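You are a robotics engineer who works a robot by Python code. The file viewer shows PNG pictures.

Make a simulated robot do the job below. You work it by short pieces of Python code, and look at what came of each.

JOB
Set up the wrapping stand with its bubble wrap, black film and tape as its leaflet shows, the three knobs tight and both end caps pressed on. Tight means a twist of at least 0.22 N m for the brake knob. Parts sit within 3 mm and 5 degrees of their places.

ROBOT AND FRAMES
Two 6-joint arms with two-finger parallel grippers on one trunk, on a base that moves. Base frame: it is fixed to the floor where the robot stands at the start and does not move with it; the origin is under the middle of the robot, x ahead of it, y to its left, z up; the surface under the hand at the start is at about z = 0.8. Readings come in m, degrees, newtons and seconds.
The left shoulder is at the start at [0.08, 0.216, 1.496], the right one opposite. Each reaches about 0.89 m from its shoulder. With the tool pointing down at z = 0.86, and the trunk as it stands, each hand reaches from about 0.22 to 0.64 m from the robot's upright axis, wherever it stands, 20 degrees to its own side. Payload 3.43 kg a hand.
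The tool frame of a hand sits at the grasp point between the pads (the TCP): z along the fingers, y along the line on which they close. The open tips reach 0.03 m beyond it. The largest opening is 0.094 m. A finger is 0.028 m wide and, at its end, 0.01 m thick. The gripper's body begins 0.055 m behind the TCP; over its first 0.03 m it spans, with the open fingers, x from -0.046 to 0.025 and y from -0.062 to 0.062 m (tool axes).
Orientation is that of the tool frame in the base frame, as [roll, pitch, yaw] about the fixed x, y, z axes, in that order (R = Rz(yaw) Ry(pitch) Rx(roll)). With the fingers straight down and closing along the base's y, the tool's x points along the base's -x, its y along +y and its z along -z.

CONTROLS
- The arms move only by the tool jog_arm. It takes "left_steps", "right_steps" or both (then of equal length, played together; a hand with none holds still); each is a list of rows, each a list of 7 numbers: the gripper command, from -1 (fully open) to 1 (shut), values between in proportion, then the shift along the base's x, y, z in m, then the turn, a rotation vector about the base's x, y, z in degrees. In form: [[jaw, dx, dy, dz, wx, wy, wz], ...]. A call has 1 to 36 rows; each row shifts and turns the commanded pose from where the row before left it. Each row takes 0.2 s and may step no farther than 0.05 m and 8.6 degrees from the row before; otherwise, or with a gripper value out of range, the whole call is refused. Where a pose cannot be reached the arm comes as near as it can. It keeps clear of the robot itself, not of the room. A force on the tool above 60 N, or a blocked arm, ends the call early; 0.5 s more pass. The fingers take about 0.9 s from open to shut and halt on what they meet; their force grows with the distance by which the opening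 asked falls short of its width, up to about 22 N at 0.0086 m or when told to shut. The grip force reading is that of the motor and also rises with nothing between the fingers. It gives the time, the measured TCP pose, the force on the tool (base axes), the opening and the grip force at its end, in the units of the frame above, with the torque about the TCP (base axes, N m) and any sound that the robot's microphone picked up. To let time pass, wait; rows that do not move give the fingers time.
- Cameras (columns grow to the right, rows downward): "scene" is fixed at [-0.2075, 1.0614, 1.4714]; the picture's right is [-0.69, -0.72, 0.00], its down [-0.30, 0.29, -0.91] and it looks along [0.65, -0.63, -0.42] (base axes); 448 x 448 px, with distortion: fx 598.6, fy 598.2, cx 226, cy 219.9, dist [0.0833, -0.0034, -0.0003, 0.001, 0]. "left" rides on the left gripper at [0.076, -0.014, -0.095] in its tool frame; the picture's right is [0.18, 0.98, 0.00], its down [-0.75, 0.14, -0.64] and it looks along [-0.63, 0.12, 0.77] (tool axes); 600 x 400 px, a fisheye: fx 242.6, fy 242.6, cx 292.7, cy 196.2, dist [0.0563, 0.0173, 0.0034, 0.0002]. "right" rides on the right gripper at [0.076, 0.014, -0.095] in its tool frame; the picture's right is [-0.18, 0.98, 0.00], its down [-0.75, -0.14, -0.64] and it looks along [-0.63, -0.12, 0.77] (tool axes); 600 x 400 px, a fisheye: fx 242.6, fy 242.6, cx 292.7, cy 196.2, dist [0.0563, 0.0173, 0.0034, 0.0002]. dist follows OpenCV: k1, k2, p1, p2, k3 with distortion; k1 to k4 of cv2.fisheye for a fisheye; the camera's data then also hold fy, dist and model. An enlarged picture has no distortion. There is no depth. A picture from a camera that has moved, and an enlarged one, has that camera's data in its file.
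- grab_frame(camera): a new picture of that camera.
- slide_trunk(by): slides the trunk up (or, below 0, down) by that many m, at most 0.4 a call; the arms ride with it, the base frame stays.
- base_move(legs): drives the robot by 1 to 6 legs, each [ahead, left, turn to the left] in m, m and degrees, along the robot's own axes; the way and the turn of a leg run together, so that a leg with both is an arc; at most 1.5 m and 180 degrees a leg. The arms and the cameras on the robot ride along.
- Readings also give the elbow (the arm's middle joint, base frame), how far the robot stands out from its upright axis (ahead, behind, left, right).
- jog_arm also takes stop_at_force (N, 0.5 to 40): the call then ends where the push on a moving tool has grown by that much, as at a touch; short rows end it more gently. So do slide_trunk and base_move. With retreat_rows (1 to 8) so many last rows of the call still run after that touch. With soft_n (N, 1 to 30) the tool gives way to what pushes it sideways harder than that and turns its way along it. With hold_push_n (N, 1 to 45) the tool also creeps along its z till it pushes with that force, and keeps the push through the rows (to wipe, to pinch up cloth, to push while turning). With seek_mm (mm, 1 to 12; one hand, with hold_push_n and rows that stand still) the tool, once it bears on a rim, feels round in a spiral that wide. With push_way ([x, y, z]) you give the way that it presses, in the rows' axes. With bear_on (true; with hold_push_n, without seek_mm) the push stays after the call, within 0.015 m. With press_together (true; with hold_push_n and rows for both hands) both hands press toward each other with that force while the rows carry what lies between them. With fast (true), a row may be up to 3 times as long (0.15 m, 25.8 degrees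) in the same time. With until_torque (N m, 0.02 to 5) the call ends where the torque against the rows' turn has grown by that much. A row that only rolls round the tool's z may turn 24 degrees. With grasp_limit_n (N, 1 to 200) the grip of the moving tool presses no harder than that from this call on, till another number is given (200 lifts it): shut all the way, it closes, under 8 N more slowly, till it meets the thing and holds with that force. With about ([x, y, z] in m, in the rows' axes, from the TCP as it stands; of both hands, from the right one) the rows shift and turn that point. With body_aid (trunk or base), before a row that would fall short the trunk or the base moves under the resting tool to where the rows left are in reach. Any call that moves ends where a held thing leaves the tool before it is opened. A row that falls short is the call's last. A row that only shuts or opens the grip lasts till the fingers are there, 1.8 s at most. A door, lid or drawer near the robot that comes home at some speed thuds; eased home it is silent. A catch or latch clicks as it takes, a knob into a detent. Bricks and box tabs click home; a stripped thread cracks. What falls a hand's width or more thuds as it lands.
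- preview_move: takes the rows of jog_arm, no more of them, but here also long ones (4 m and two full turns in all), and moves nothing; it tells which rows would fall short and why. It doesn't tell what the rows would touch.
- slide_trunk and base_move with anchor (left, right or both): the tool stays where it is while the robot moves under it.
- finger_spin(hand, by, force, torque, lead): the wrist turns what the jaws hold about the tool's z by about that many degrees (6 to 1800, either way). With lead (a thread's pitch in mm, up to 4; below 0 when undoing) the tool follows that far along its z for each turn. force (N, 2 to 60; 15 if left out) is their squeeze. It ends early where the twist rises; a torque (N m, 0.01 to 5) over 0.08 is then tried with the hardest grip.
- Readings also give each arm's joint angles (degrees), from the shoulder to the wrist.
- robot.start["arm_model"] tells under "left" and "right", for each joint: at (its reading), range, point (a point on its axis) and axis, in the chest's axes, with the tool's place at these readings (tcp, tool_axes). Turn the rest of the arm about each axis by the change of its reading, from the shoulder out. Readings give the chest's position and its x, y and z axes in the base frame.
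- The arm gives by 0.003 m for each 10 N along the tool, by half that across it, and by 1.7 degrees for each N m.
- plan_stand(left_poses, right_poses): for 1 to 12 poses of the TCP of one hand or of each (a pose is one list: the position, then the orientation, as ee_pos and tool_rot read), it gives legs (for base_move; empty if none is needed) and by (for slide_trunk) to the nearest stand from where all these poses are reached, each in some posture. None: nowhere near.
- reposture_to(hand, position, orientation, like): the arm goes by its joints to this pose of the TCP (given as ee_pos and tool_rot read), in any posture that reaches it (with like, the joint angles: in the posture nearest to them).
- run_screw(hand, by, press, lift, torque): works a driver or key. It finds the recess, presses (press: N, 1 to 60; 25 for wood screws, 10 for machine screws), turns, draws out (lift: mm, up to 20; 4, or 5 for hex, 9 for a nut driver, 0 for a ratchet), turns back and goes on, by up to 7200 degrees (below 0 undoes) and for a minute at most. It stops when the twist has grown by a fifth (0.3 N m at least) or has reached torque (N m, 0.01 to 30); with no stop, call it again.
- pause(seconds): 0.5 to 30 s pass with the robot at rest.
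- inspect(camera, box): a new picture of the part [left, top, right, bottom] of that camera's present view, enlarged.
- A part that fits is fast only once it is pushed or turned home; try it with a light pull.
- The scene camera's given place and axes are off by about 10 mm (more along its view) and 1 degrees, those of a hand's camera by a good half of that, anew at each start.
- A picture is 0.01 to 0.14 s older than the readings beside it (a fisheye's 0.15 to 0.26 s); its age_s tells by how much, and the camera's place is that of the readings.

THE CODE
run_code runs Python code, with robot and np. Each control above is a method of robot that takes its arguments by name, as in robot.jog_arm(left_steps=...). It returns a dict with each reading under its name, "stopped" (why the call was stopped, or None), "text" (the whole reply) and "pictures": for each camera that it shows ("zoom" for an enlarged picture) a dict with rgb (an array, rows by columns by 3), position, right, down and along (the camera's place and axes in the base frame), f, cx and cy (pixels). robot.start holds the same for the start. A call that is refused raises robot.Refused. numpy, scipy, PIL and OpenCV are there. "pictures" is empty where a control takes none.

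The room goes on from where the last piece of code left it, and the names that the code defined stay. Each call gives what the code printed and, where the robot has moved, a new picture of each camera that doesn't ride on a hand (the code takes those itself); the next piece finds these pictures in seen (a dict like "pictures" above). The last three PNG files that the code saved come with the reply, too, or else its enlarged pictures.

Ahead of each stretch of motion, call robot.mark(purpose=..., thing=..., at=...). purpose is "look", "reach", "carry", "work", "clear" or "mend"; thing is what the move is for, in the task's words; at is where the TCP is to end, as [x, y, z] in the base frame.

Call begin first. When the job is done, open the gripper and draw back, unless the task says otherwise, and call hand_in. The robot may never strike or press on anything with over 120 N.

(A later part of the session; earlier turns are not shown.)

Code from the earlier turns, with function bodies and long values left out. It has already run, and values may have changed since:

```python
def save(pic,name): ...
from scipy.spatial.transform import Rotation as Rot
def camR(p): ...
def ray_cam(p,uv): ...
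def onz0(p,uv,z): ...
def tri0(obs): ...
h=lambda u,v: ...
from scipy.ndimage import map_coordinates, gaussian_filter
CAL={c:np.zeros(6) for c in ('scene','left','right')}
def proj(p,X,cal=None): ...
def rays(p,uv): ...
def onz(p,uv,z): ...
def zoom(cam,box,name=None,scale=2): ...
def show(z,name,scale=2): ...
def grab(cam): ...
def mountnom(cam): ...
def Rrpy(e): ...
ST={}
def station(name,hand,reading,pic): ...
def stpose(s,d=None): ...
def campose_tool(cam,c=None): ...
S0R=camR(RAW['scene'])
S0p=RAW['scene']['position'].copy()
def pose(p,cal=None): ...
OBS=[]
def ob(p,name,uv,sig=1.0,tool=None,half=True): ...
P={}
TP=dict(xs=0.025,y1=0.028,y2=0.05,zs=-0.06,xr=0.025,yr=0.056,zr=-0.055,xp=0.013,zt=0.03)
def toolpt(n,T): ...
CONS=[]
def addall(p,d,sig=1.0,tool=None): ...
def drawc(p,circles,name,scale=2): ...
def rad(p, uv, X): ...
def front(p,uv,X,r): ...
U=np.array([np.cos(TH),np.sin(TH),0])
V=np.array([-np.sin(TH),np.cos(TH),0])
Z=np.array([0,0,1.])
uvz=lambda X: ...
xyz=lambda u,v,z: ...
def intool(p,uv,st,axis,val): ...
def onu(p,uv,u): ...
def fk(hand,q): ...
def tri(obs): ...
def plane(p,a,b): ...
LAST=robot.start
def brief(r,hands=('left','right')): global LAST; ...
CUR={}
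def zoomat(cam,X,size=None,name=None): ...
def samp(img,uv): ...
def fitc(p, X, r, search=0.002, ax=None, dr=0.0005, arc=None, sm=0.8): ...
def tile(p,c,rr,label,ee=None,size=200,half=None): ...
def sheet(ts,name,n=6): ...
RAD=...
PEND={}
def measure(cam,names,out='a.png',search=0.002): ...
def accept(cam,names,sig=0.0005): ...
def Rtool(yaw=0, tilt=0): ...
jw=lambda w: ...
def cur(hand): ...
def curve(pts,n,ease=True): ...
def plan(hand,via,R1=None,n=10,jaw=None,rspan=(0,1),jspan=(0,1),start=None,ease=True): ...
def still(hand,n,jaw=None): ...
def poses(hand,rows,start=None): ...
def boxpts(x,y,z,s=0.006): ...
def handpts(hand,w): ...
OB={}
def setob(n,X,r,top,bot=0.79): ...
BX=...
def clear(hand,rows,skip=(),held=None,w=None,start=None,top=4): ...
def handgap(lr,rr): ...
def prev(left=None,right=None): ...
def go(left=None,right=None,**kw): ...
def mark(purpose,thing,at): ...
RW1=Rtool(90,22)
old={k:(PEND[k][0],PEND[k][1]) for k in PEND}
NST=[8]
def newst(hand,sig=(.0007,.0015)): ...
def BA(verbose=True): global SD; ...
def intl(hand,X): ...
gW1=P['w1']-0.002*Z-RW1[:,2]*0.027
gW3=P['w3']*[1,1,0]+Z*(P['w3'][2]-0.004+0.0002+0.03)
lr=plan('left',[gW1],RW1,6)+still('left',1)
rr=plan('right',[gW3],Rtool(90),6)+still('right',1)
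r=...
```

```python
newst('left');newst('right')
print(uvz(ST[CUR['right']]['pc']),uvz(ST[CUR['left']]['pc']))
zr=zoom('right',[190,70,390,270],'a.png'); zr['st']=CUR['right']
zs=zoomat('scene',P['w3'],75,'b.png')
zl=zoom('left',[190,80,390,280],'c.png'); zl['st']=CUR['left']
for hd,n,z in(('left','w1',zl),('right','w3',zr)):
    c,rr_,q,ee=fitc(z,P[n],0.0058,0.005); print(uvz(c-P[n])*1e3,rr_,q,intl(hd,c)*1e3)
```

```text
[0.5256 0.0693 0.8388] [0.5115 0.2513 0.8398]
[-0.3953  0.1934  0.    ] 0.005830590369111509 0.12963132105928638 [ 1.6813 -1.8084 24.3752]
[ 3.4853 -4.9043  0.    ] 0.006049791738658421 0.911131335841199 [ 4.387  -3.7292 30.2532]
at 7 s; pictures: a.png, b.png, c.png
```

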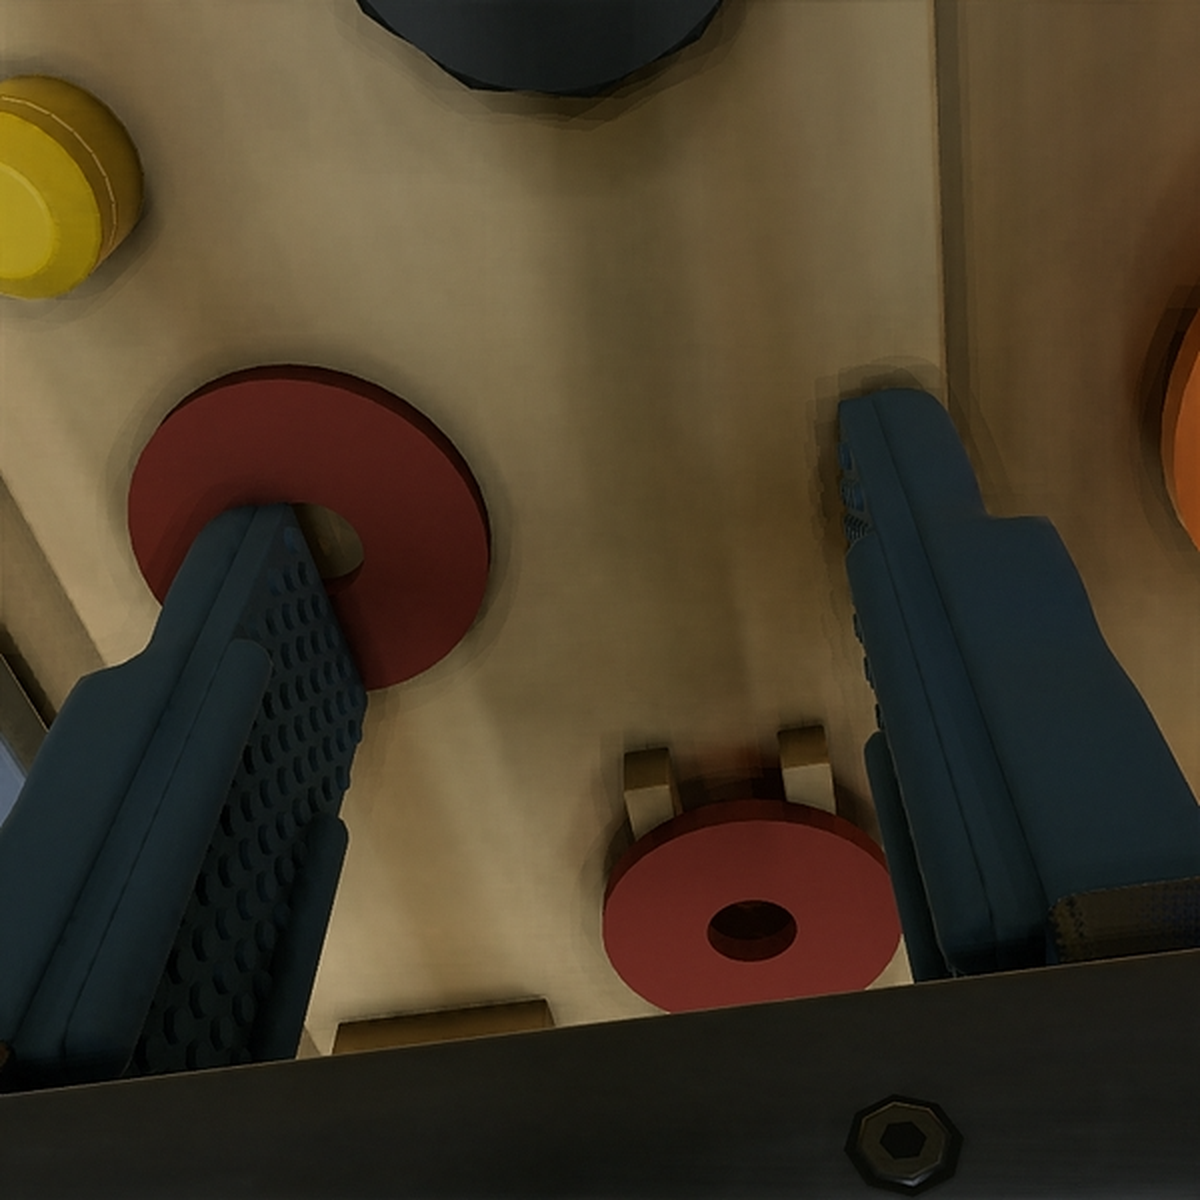

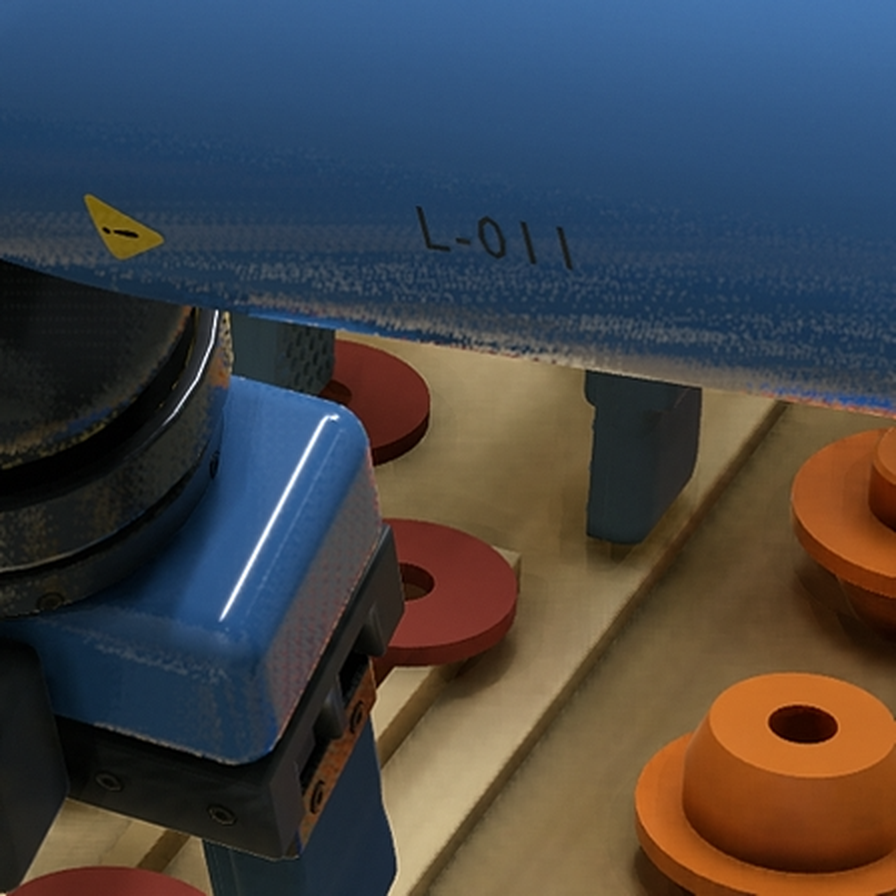

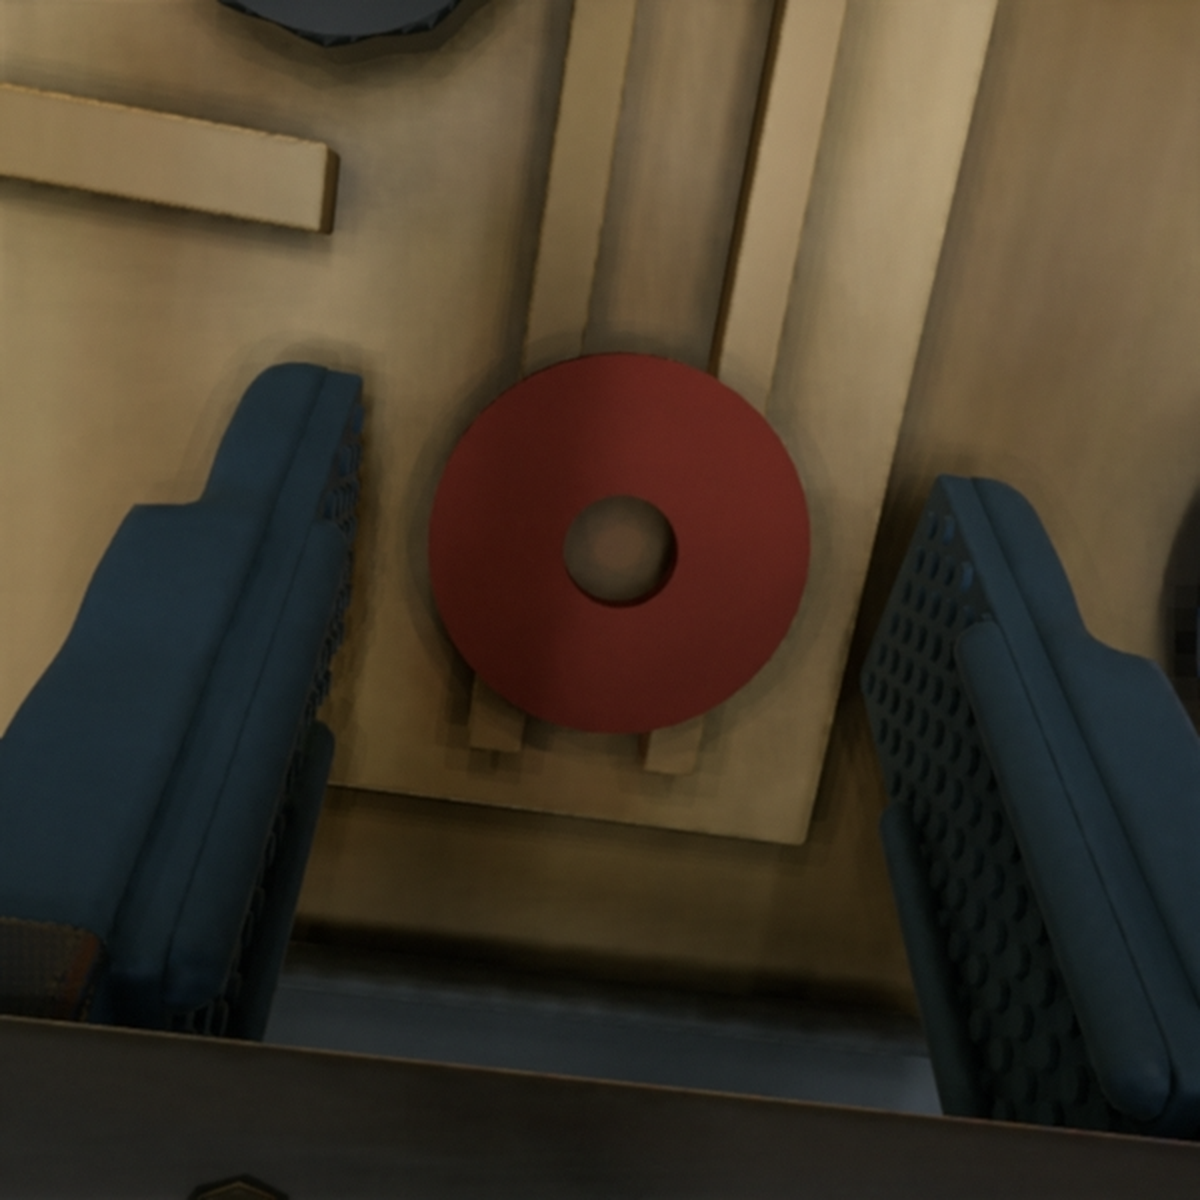

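```python
g0=onz(zr,h(308,540),0.809)[0]
c,rr_,q,ee=fitc(zr,g0,0.02,0.004,arc=[(-170,10),(110,190)]); print(uvz(c),rr_,q)
W3N=c
ts=[tile(zr,c,rr_,'w3',ee,400)]
sheet(ts,'c.png')
measure('right',['w2','k2','c1','ou'],'a.png',0.003)
measure('scene',['S1','bl','ol','ou','blk','bub'],'b.png',0.003)
```

```text
[0.5546 0.0622 0.809 ] 0.01983617905455827 0.109341884925791
right w2 d_uv [-0.29 -1.12] r 5.91 q 0.07 f 1545.1
right k2 d_uv [-0.04 -0.63] r 5.32 q 0.06 f 1113.1
right c1 d_uv [ 0.03 -0.42] r 4.7 q 0.35 f 1166.4
right ou d_uv [ 0.07 -0.95] r 5.51 q 0.04 f 1048.3
scene S1 d_uv [-2.03  3.38] r 4.12 q 0.36 f 3574.9
scene bl d_uv [-0.02  0.04] r 5.41 q 0.09 f 3590.3
scene ol d_uv [-0.03 -0.  ] r 5.39 q 0.09 f 3586.5
scene ou d_uv [-0.07  0.03] r 5.36 q 0.08 f 3582.6
scene blk d_uv [ 0.03 -0.03] r 18.77 q 0.08 f 3574.9
scene bub d_uv [0. 0.] r 24.74 q 0.13 f 3582.6
at 7 s; pictures: c.png, a.png, b.png
```

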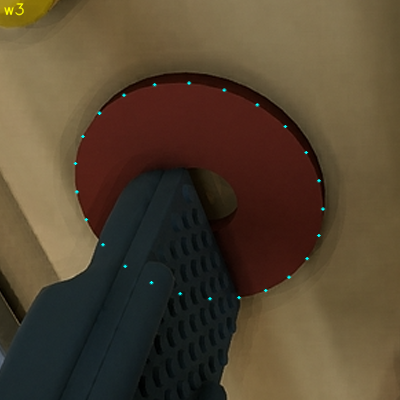

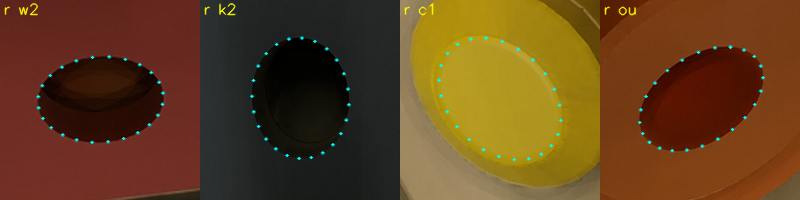

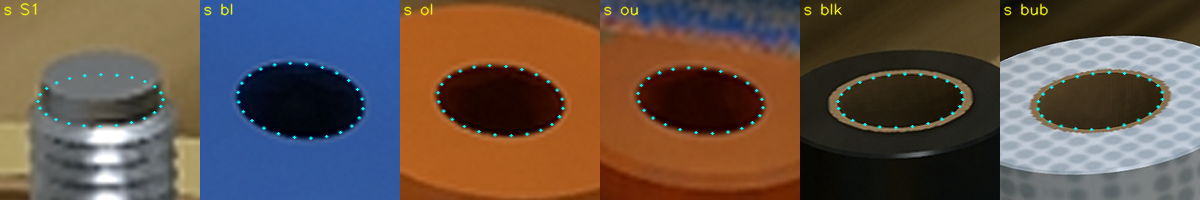

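```python
P['w3n']=W3N+0.0008*V; setob('w3',P['w3n'],.02,.809); RAD['w3n']=.02
gW3=P['w3n']*[1,1,0]+Z*0.8353
mark('mend','red washer',gW3)
Rt,pt=cur('right')
rr=plan('right',[pt+0.015*Z,gW3+0.019*Z],None,5,jw(0.054),jspan=(0.5,1))+still('right',2,jw(0.054))
clear('right',rr)
r=go(None,rr)
print('asked z',gW3[2]+0.019)
newst('right');newst('left')
measure('right',['w3n','w2','c1','k2'],'a.png',0.003)
measure('left',['w1','k1'],'b.png',0.003)
for hd,n in(('left','w1'),('right','w3n')):
    z,uv=PEND[(hd,n)]; print(hd,intl(hd,onz(z,uv,P[n][2])[0])*1e3,uvz(cur(hd)[1]))
```

```text
clear right [('w3', 2.2, 0), ('board', 5.4, 0), ('table', 10.4, 0), ('rails', 13.5, 0)] max step 0.01 0.0
t 8.6 stopped: None
  right uvz [0.5553 0.0655 0.8505] rot [179.8, -0.4, -70.9] F [0.1, 1.3, -0.1] T [-0.01, 0.01, 0.01] w 0.054 gf 0.0 q [-20.1, -1.0, 0.0, 83.7, -0.3, -83.0, -69.8]
  chest [0.0926, 0.2054, 1.4951] [0.0914, 0.2075, 19.3] | ["right joints allow a turn about the tool's z of: [240.0, -100.0]"]
asked z 0.8543000000000001
right w3n d_uv [1.24 0.59] r 5.97 q 0.06 f 1522.4
right w2 d_uv [-0.35  0.44] r 5.35 q 1.25 f 1477.1
right c1 d_uv [0.74 1.08] r 4.61 q 0.17 f 1276.7
right k2 d_uv [0.49 0.79] r 5.36 q 0.06 f 1047.4
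left w1 d_uv [-0.13  0.54] r 5.92 q 0.08 f 1558.6
left k1 d_uv [-0.19  0.82] r 5.32 q 0.1 f 1055.4
left [ 2.2035 -1.4339 24.0507] [0.5118 0.2517 0.8388]
right [ 0.5551 -1.2288 41.4259] [0.5548 0.0644 0.8504]
at 9 s; pictures: scene, a.png, b.png
```

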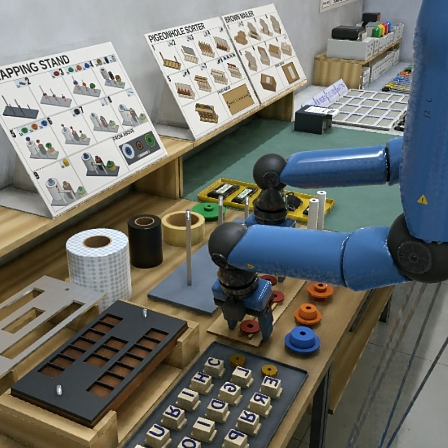

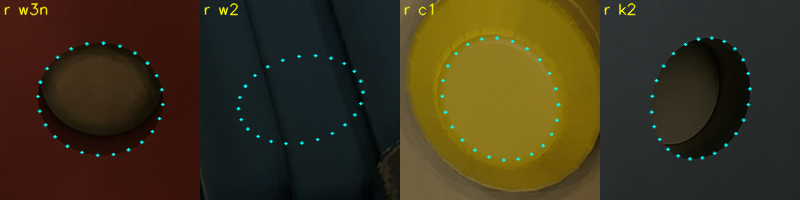

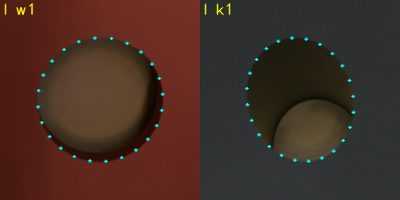

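```python
accept('right',['w3n','k2'],0.0006); accept('right',['c1'],0.001); accept('left',['w1','k1'],0.0006)
CONS.append(lambda G:(G('w3n')-G('w3'))[2]/0.0001)
BA()
gW3=P['w3n']+Z*(0.0262)
mark('reach','red washers',gW3)
rr=plan('right',[gW3],Rtool(90),4); lr=still('left',4,jw(0.047))
clear('right',rr)
r=go(lr,rr)
if r['stopped'] is None and abs(r['right_ft_force'][2])<5:
    r=go(still('left',2,1.0),still('right',2,1.0))
    newst('left');newst('right')
    zoomat('left',P['w1'],130,'a.png');zoomat('right',P['w3n'],130,'b.png')
```

```text
rms 0.44
  scene [  4.87   3.48 -13.78] [-0.84  0.13 -0.39] sd [2.5  1.76 2.39] [0.08 0.12 0.1 ]
  left [-3.25 -1.67  6.37] [0.53 0.19 0.12] sd [0.43 0.22 0.66] [0.12 0.11 0.1 ]
  right [-3.99  4.69  0.68] [-0.04 -0.5   0.2 ] sd [0.42 0.29 0.66] [0.12 0.12 0.09]
  bad []
  st L11 [ 0.15 -0.29  0.37] [-0.   -0.01 -0.02]
  st R10 [-0.39 -0.47 -0.48] [-0.    0.01 -0.02]
 clear right [('board', 0.3, 3), ('table', 5.3, 3), ('w3', 6.3, 3), ('plate', 7.6, 3)] max step 0.005 0.1
t 9.8 stopped: None
  left uvz [0.5118 0.2523 0.8384] rot [-179.8, -21.9, -71.0] F [0.5, 0.7, 0.7] T [-0.01, 0.03, 0.01] w 0.047 gf 0.1 q [-10.5, -9.1, 0.0, 87.0, 22.3, -74.8, 95.1]
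  right uvz [0.5533 0.0631 0.8355] rot [-180.0, 0.2, -70.8] F [-1.0, -0.1, 3.4] T [-0.06, 0.11, -0.01] w 0.0542 gf 0.4 q [-19.5, -0.6, 0.0, 80.6, 0.2, -79.9, -70.5]
  chest [0.0923, 0.2053, 1.4952] [0.0914, 0.2074, 19.3] | ["left joints allow a turn about the tool's z of: [260.0, -70.0]", "right joints allow a turn about the tool's z of: [240.0, -100.0]"]
t 11.0 stopped: None
  left uvz [0.512  0.2517 0.8384] rot [-179.8, -21.9, -71.0] F [-0.3, -0.4, -0.2] T [0.01, -0.02, 0.03] w 0.0393 gf 22.1 q [-10.7, -9.1, 0.0, 87.0, 22.3, -74.8, 95.2]
  right uvz [0.5534 0.0634 0.8355] rot [-179.9, 0.0, -71.3] F [-0.7, -0.7, 4.1] T [-0.03, 0.07, 0.05] w 0.039 gf 21.7 q [-19.6, -0.6, 0.0, 80.6, 0.0, -79.9, -69.9]
  chest [0.0924, 0.2055, 1.4951] [0.0914, 0.2075, 19.3] | ["left joints allow a turn about the tool's z of: [260.0, -70.0]", "right joints allow a turn about the tool's z of: [240.0, -100.0]"]
at 11 s; pictures: scene, a.png, b.png
```

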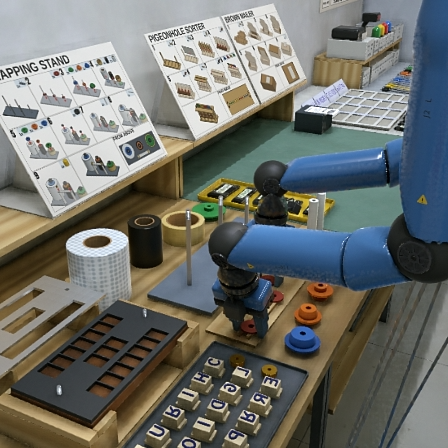

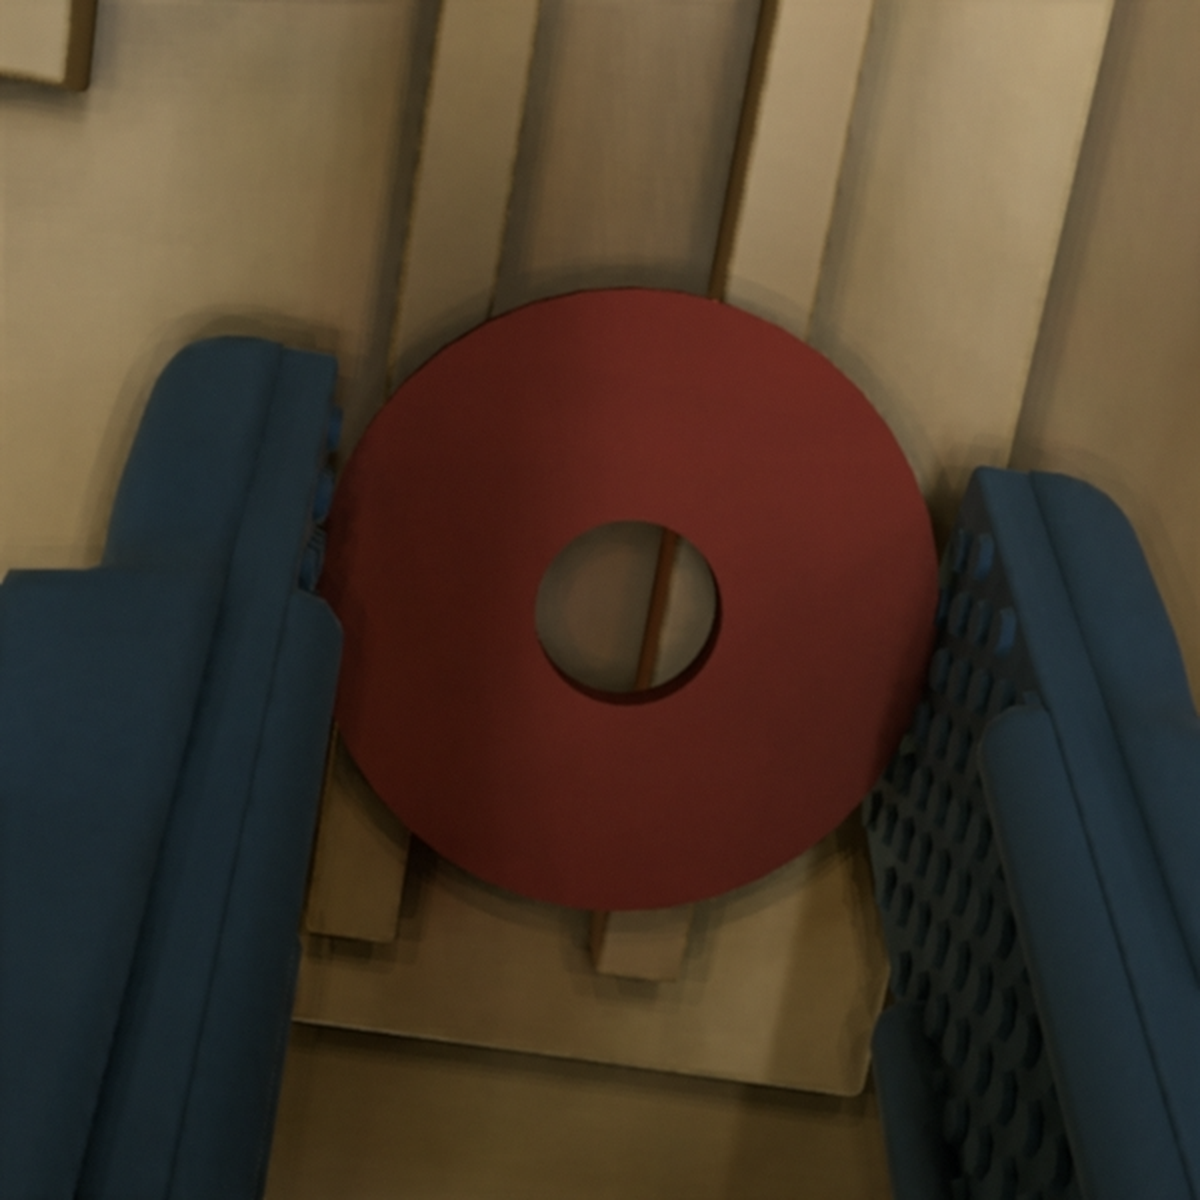

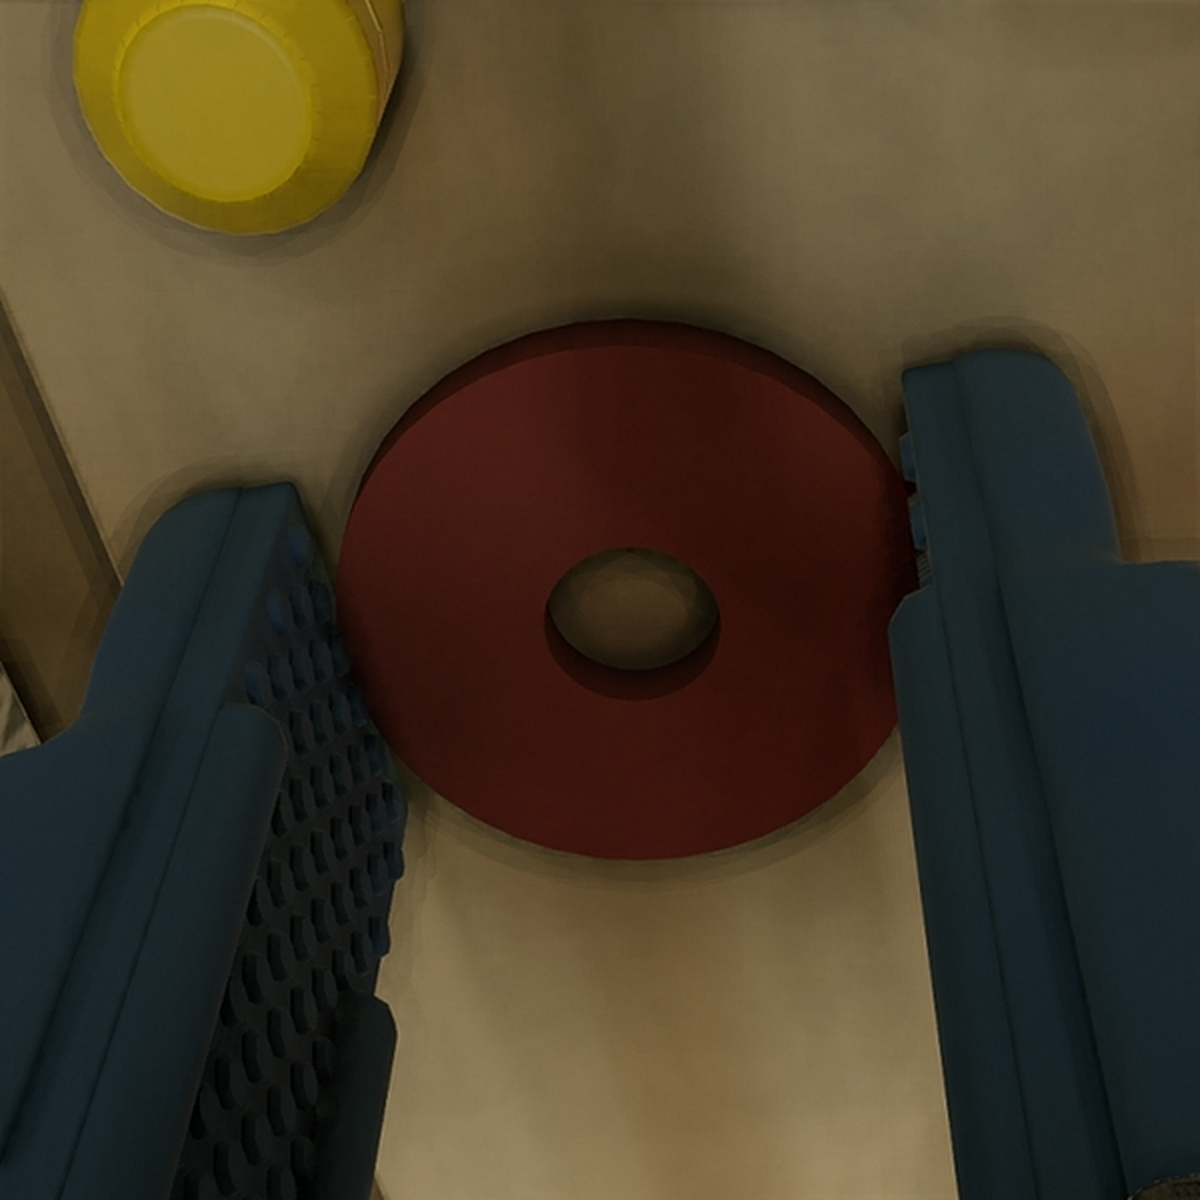

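```python
HELD={}
def inhand(hand,Xt,r,axt,search=0.003,size=110,arc=None,dr=0.0005,tiles=None):
    Rt,pt=cur(hand); X=pt+Rt@Xt; z=zoomat(hand,X,size)
    c,rr_,q,ee=fitc(z,X,r,search,ax=Rt@axt,arc=arc,dr=dr); T=Rt.T@(c-pt)
    print(' inhand',hand,(T*1e3).round(2),'r',round(rr_*1e3,2),'q',round(q,2))
    if tiles is not None: tiles.append(tile(z,c,rr_,hand,ee,400))
    return T
ts=[]
for hd,n in(('left','w1'),('right','w3n')):
    ax=cur(hd)[0].T@Z
    T=inhand(hd,intl(hd,P[n]),0.0059,ax,0.004,tiles=ts); inhand(hd,T,0.02,ax,0.001,tiles=ts,dr=0.0003)
    HELD[hd]=dict(T=T,ax=ax)
sheet(ts,'a.png',2)
for n in('w1','w3'): OB.pop(n)
def disc(T,ax,r,h0,h1):
    e1=np.cross([0,1,0],ax); e1/=np.linalg.norm(e1); e2=np.cross(ax,e1); t=np.linspace(0,2*np.pi,33)[:-1]
    return np.concatenate([T+ax*hh+k*r*(np.outer(np.cos(t),e1)+np.outer(np.sin(t),e2)) for hh in np.linspace(h0,h1,max(2,int((h1-h0)/0.01)+1)) for k in(1,.75,.5)])
def Rlevel(hand,Rn):
    a=Rn@HELD[hand]['ax']; w=np.cross(a,Z); return Rot.from_rotvec(w).as_matrix()@Rn
RL=Rlevel('left',RW1); RR=Rlevel('right',Rtool(90))
tl=P['S1']+Z*0.011-RL@HELD['left']['T']+0.001*(-V)
tr=P['S3']+Z*0.011-RR@HELD['right']['T']+0.005*(-V)
pl=cur('left')[1]; pr_=cur('right')[1]
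lr=plan('left',[pl+0.10*Z,xyz(0.58,0.215,1.045),tl+0.012*Z-0.02*U,tl],RL,14)+still('left',2)
rr=plan('right',[pr_+0.07*Z,xyz(0.565,0.0,1.0),xyz(0.68,-0.12,1.0),tr],RR,14)+still('right',2)
clear('left',lr[1:],held=disc(HELD['left']['T'],HELD['left']['ax'],.02,-.004,0),start=poses('left',lr)[2][:2],skip=('rails','board','table'))
clear('right',rr,held=disc(HELD['right']['T'],HELD['right']['ax'],.02,-.004,0),skip=('board','table'),w=.04); print(handgap(lr,rr)); prev(lr,rr)
```

```text
inhand left [ 1.99 -0.05 24.75] r 5.94 q 0.13
 inhand left [ 2.02 -0.14 24.77] r 19.92 q 0.4
 inhand right [ 0.41  0.13 26.76] r 5.95 q 0.09
 inhand right [ 0.45  0.1  26.76] r 19.87 q 0.22
 clear left [('S1', 3.3, 12), ('neigh', 10.2, 0), ('blocks', 17.8, 0), ('k1', 31.4, 0)] max step 0.033 0.0
 clear right [('S3', 7.1, 13), ('P1', 13.0, 2), ('c1', 14.5, 1), ('plate', 16.0, 0)] max step 0.036 0.0
0.081
 preview: every row is in reach
at 11 s; pictures: scene, a.png
```

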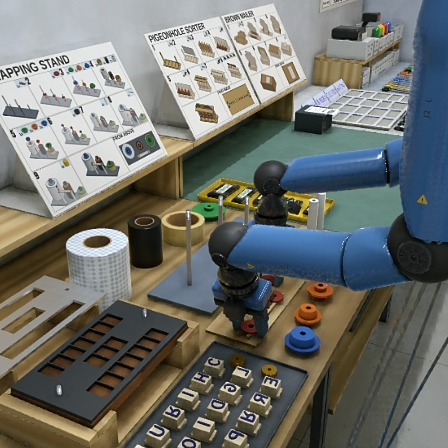

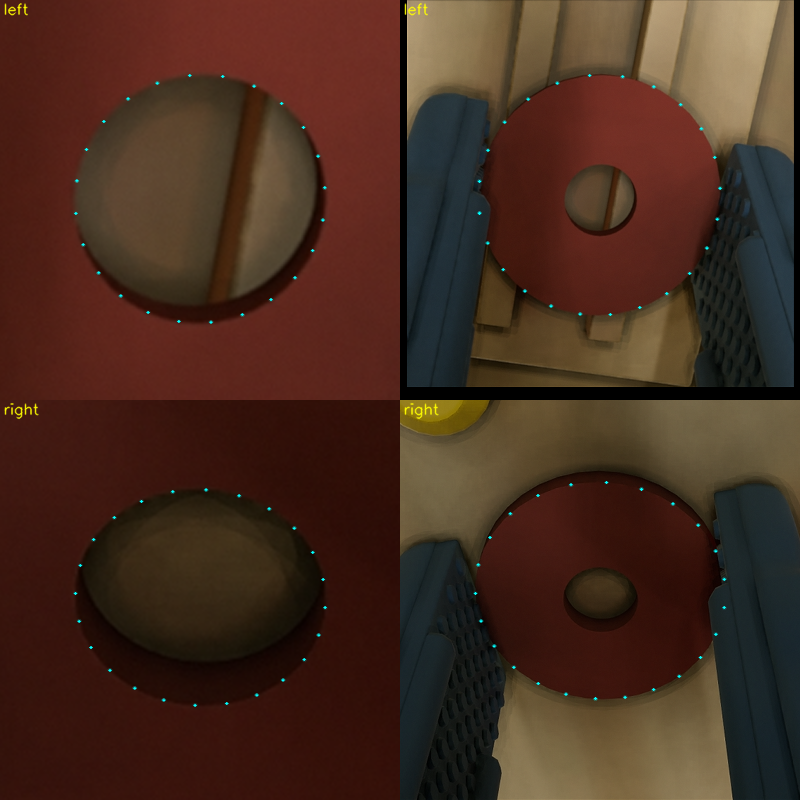

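```python
mark('carry','red washers',tl)
r=go(lr,rr)
print('targets',uvz(tl),uvz(tr))
newst('left');newst('right')
ts=[]
for hd,n in(('left','S1'),('right','S3')):
    H=HELD[hd]; T=inhand(hd,H['T'],0.0059,H['ax'],0.002,tiles=ts); H['T']=T
sheet(ts,'a.png',2)
zoomat('scene',P['S1'],60,'b.png'); zoomat('scene',P['S3'],60,'c.png')
```

```text
t 15.1 stopped: None
  left uvz [0.6894 0.1719 1.0191] rot [-179.8, -22.2, -71.2] F [-0.2, 1.0, 0.3] T [0.01, 0.0, 0.0] w 0.0393 gf 21.6 q [-16.1, 19.5, 0.0, 84.6, 21.5, -97.0, 110.0]
  right uvz [ 0.6924 -0.1195  0.9467] rot [-179.7, 0.3, -70.8] F [-0.2, -0.3, -0.3] T [0.0, -0.04, -0.03] w 0.039 gf 21.9 q [8.9, 17.2, 0.0, 77.8, 0.5, -94.9, -98.8]
  chest [0.0929, 0.2055, 1.4951] [0.0914, 0.2075, 19.3] | ["left joints allow a turn about the tool's z of: [280.0, -60.0]", "right joints allow a turn about the tool's z of: [270.0, -70.0]"]
targets [0.6898 0.171  1.0184] [ 0.6911 -0.1217  0.9455]
 inhand left [ 2.43 -0.03 24.93] r 5.39 q 1.0
 inhand right [ 0.46  0.11 26.76] r 5.95 q 0.11
at 15 s; pictures: scene, a.png, b.png, c.png
```

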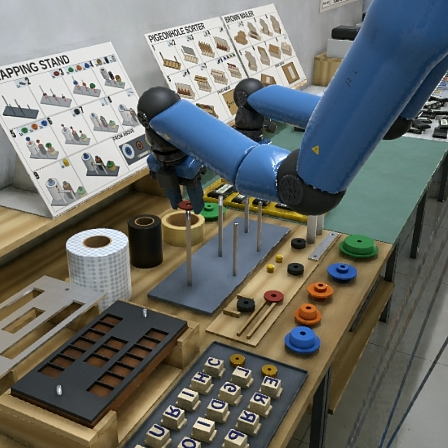

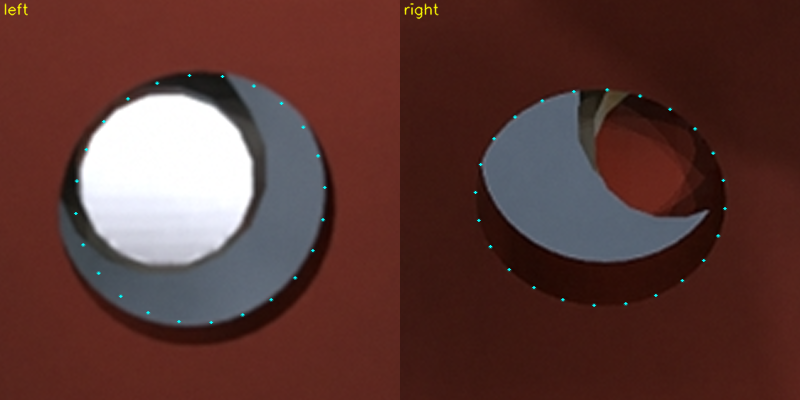

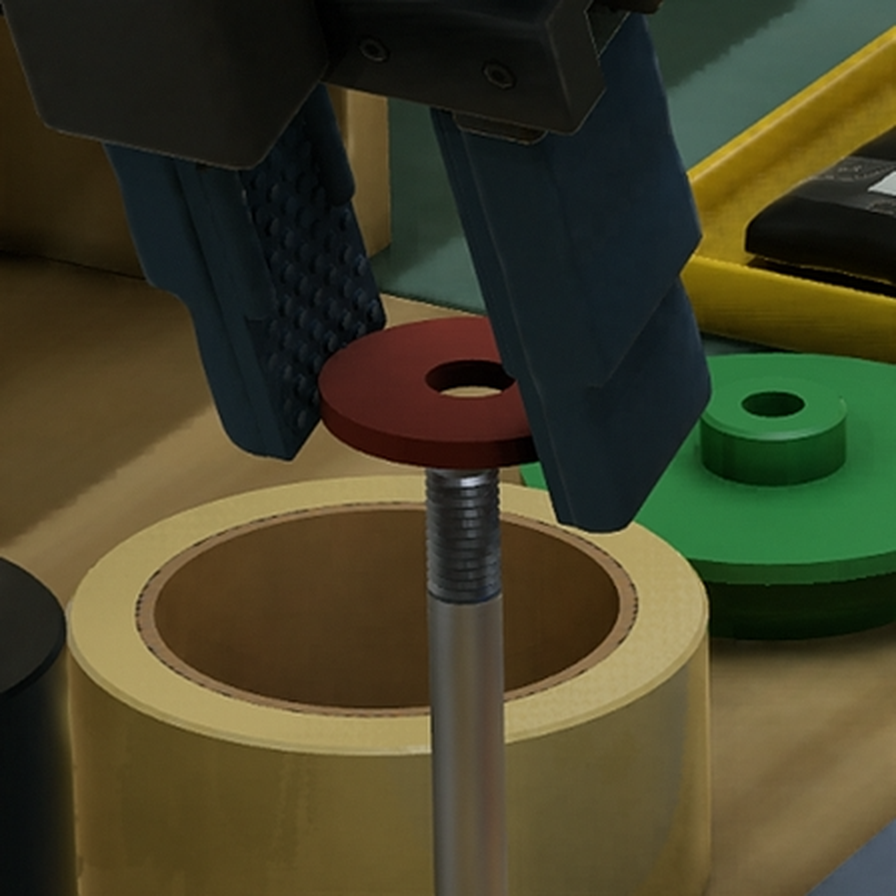

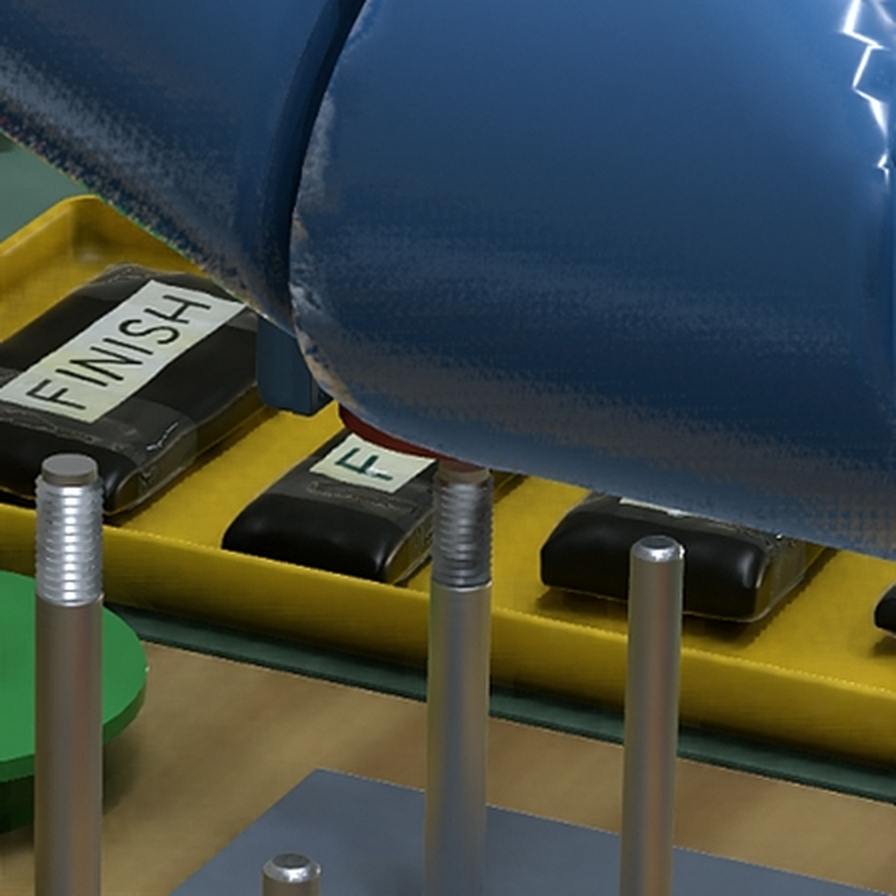

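```python
ts=[]
H=HELD['left']; H['T']=inhand('left',np.array([2.0,-0.08,24.76])*1e-3,0.02,H['ax'],0.001,tiles=ts,dr=0.0003)
z=zoomat('left',P['S1'],60); c,rr_,q,ee=fitc(z,P['S1'],0.004,0.002,dr=0.0002); print('S1',uvz(c-P['S1'])*1e3,rr_,q); ts.append(tile(z,c,rr_,'S1',ee,400)); PEND[('left','S1')]=(z,proj(z,c)[0])
z3=zoomat('right',P['S3'],40,'b.png')
def lateral(p,X,r,hs,search=0.002,sides=(-1,1)):
    # sideways offset of an upright cylinder's axis from X, by its two outline edges
    o=pose(p)[1]; d=(X-o)*[1,1,0]; d/=np.linalg.norm(d); e=np.cross(d,Z)
    img=np.sqrt(gaussian_filter(p['rgb'].astype(float),(.7,.7,0))+4); s=np.arange(-search,search,0.00005); out=[]
    for k in sides:
        Q=X+np.asarray(hs)[:,None,None]*Z+(k*r+s)[None,:,None]*e
        I=samp(img,proj(p,Q.reshape(-1,3)).reshape(Q.shape[:2]+(2,))); g=np.sqrt(np.linalg.norm(I[:,6:]-I[:,:-6],axis=-1)).mean(0)**2; ss=s[3:-3]
        j=g.argmax(); w=np.maximum(g-0.7*g[j],0)*(abs(ss-ss[j])<0.0005); out.append((w*ss).sum()/w.sum())
    return np.mean(out),(out[-1]-out[0])/2+r,e
for n,r_ in(('S1',.005),('S2',.005),('S3',.005),('P1',.004),('P2',.004)):
    zz=zoomat('scene',P[n]-0.03*Z); o_,rr_,e=lateral(zz,P[n],r_,np.linspace(-0.05,-0.025,20),0.0015); print(n,round(o_*1e3,2),round(rr_*1e3,2),uvz(e))
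    PEND[('scene',n)]=(zz,proj(zz,P[n]+o_*e)[0])
sheet(ts,'a.png',2)
drawc(z3,[(P['S3'],.004),(P['S3']-.002*Z,.005)],'b.png')
```

```text
inhand left [ 2.07 -0.17 24.79] r 19.92 q 0.51
S1 [ 0.6009 -0.0586  0.    ] 0.0040199685921546 0.3070759510618752
S1 0.07 4.95 [-0.8579 -0.5138  0.    ]
S2 0.3 4.99 [-0.887  -0.4617  0.    ]
S3 0.05 5.08 [-0.9082 -0.4185  0.    ]
P1 0.22 3.89 [-0.8995 -0.4369  0.    ]
P2 0.19 4.04 [-0.9179 -0.3969  0.    ]
at 15 s; pictures: a.png, b.png
```

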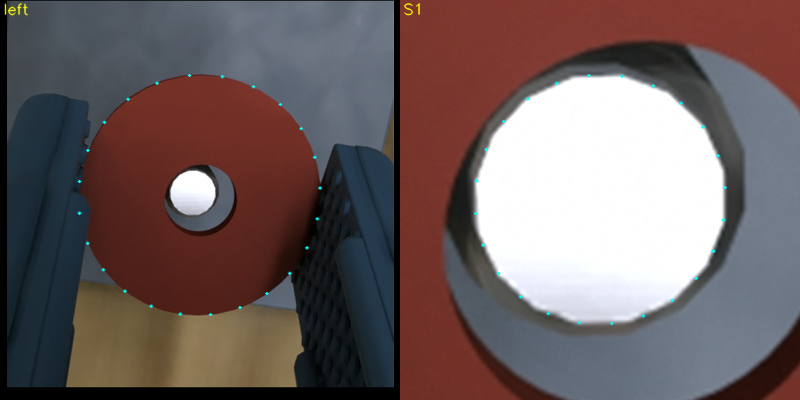

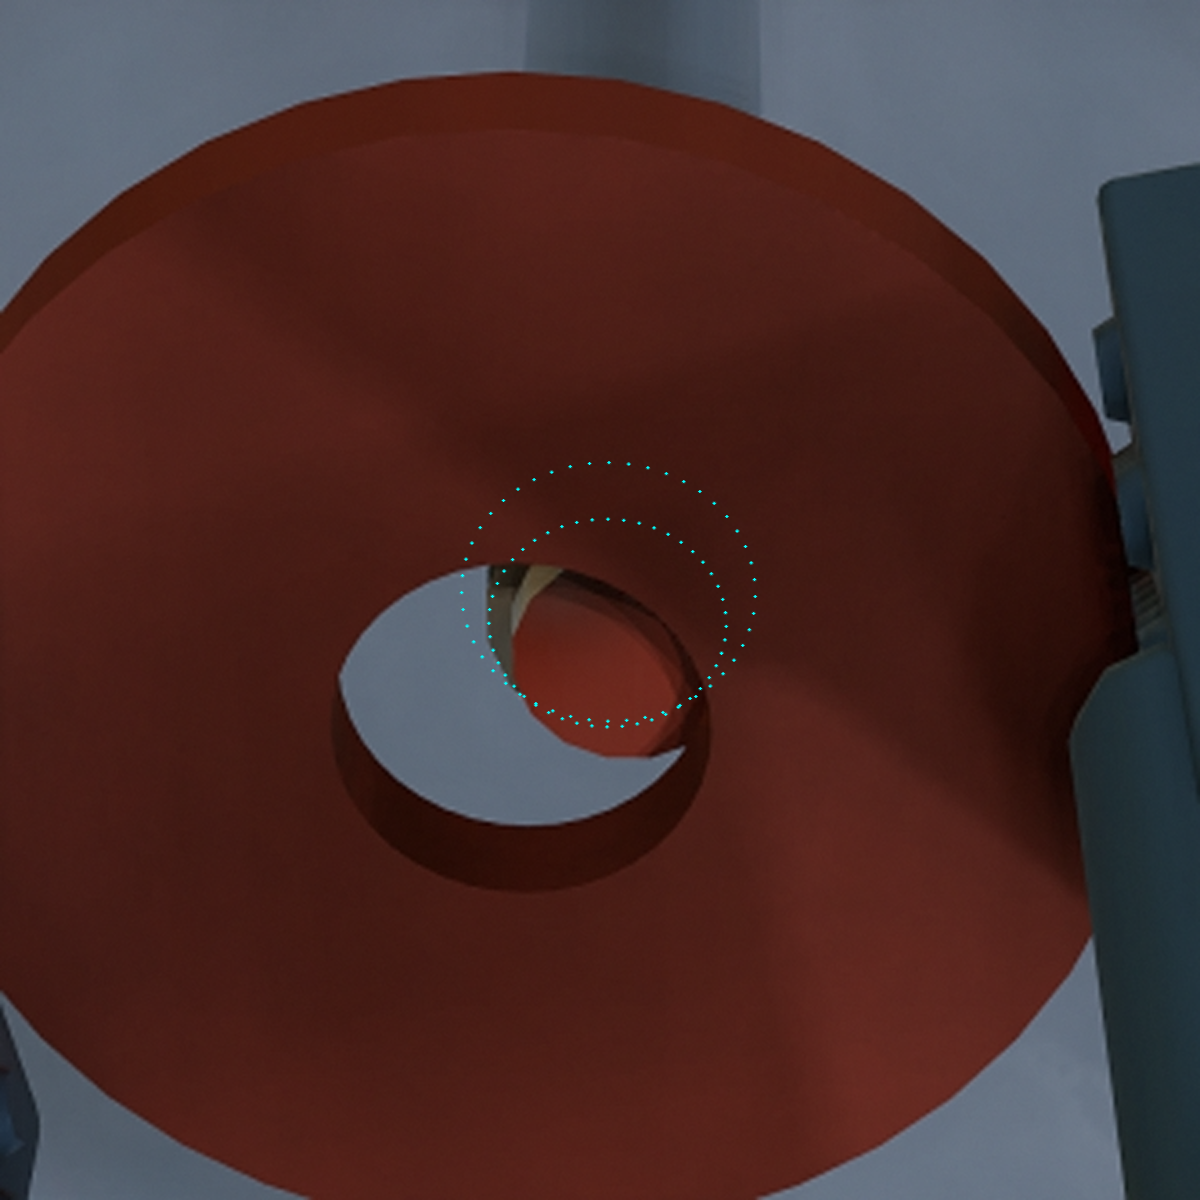

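```python
ob(z3,'S3',(630,655),2.0); accept('left',['S1'],0.0006)
def oblat(p,n,X,sig=0.0002):
    pass
for n in('S1','S2','S3','P1','P2'): PEND.pop(('scene',n))
measure('scene',['S2'],'a.png',0.0006)
measure('right',['gu','P2','k3','r1','r2'],'b.png',0.003)
measure('left',['S2','P1','k1','w2','blk'],'c.png',0.003)
```

```text
scene S2 d_uv [-0.19 -0.25] r 4.13 q 0.22 f 3574.9
right gu d_uv [0.15 0.04] r 5.52 q 0.03 f 894.3
right P2 d_uv [0.3  0.99] r 1.85 q 0.7 f 1265.0
right k3 d_uv [ 0.48 -0.49] r 5.3 q 0.03 f 983.6
right r1 d_uv [ 0.36 -0.47] r 11.03 q 0.16 f 335.5
left P1 d_uv [-0.21 -0.45] r 2.67 q 0.34 f 1106.2
left k1 d_uv [2.07 0.23] r 5.23 q 0.06 f 1380.3
left w2 d_uv [1.86 0.29] r 5.84 q 0.07 f 1193.3
left blk d_uv [ 2.09 -1.32] r 18.89 q 0.03 f 881.0
at 15 s; pictures: a.png, b.png, c.png
```

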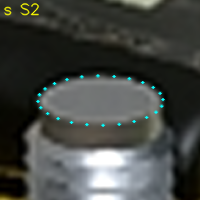

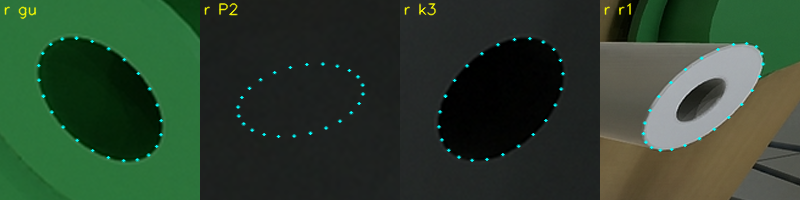

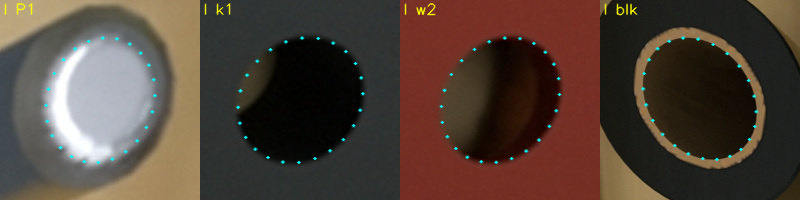

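```python
accept('scene',['S2'],0.0002); accept('right',['gu','k3','r1'],0.0006); accept('left',['k1','w2','blk'],0.0007); accept('left',['P1'],0.0015)
ST[CUR['left']]['sig']=(.0007,.003)
BA()
for n in('S1','S2','S3','P1','P2','gu','blk'): print(n,uvz(P[n]),(SD[n]*1e3).round(1))
def heldw(hand): Rt,pt=cur(hand); return pt+Rt@HELD[hand]['T']
for hd,n in(('left','S1'),('right','S3')): print(hd,uvz(P[n]-heldw(hd))*1e3,np.degrees(uvz(cur(hd)[0]@HELD[hd]['ax'])[:2]))
zz=zoomat('scene',P['S1']); print(lateral(zz,heldw('left'),.02,np.linspace(-.0035,-.0005,8),0.002,sides=(-1,)),lateral(zz,P['S1'],.005,np.linspace(-.04,-.025,8),0.001))
```

```text
rms 0.45
  scene [  5.46   2.99 -14.77] [-0.85  0.1  -0.34] sd [1.97 1.54 1.9 ] [0.07 0.09 0.08]
  left [-3.21 -1.75  6.3 ] [0.5  0.26 0.11] sd [0.39 0.21 0.64] [0.1  0.09 0.09]
  right [-3.91  4.65  0.58] [-0.06 -0.49  0.22] sd [0.39 0.26 0.65] [0.1  0.1  0.08]
  bad []
  st L14 [-0.39  0.06 -0.26] [-0.03  0.23  0.16]
  st R15 [0.1  0.12 0.22] [-0.01  0.02 -0.01]
S1 [0.69   0.1609 0.9856] [0.4 0.5 0.8]
S2 [0.6901 0.0215 0.9605] [0.5 0.5 0.8]
S3 [ 0.6905 -0.1161  0.9088] [0.5 0.6 0.8]
P1 [0.6231 0.083  0.9373] [0.4 0.5 0.8]
P2 [ 0.6239 -0.0408  0.9373] [1.2 1.2 0.8]
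gu [ 0.8283 -0.1762  0.8291] [0.9 0.8 0.9]
blk [0.8394 0.0993 0.8997] [0.7 0.7 0.9]
left [  0.1377   0.8338 -10.7077] [0.2028 0.2668]
right [ -2.5512   4.247  -10.7066] [-0.1814 -0.3387]
(np.float64(0.0009952420618957476), np.float64(0.02), array([-0.6439, -0.7651,  0.    ])) (np.float64(3.9625726881891396e-05), np.float64(0.004964336667792267), array([-0.6435, -0.7655,  0.    ]))
at 15 s; pictures: 197_zoom.png
```

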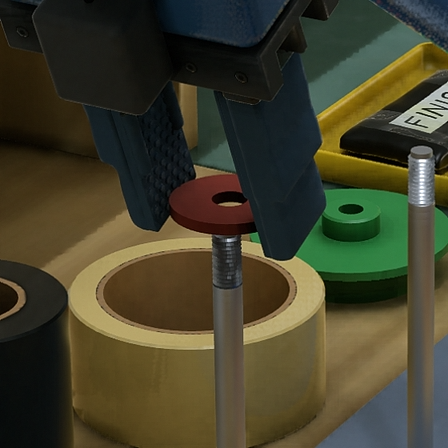

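```python
zz=zoomat('scene',P['S1']+0.005*Z,36)
Xh=heldw('left')
drawc(zz,[(Xh,.02),(Xh,.0059),(Xh-.004*Z,.02),(P['S1']-.021*Z,.005)],'a.png')
```

```text
at 15 s; pictures: a.png
```

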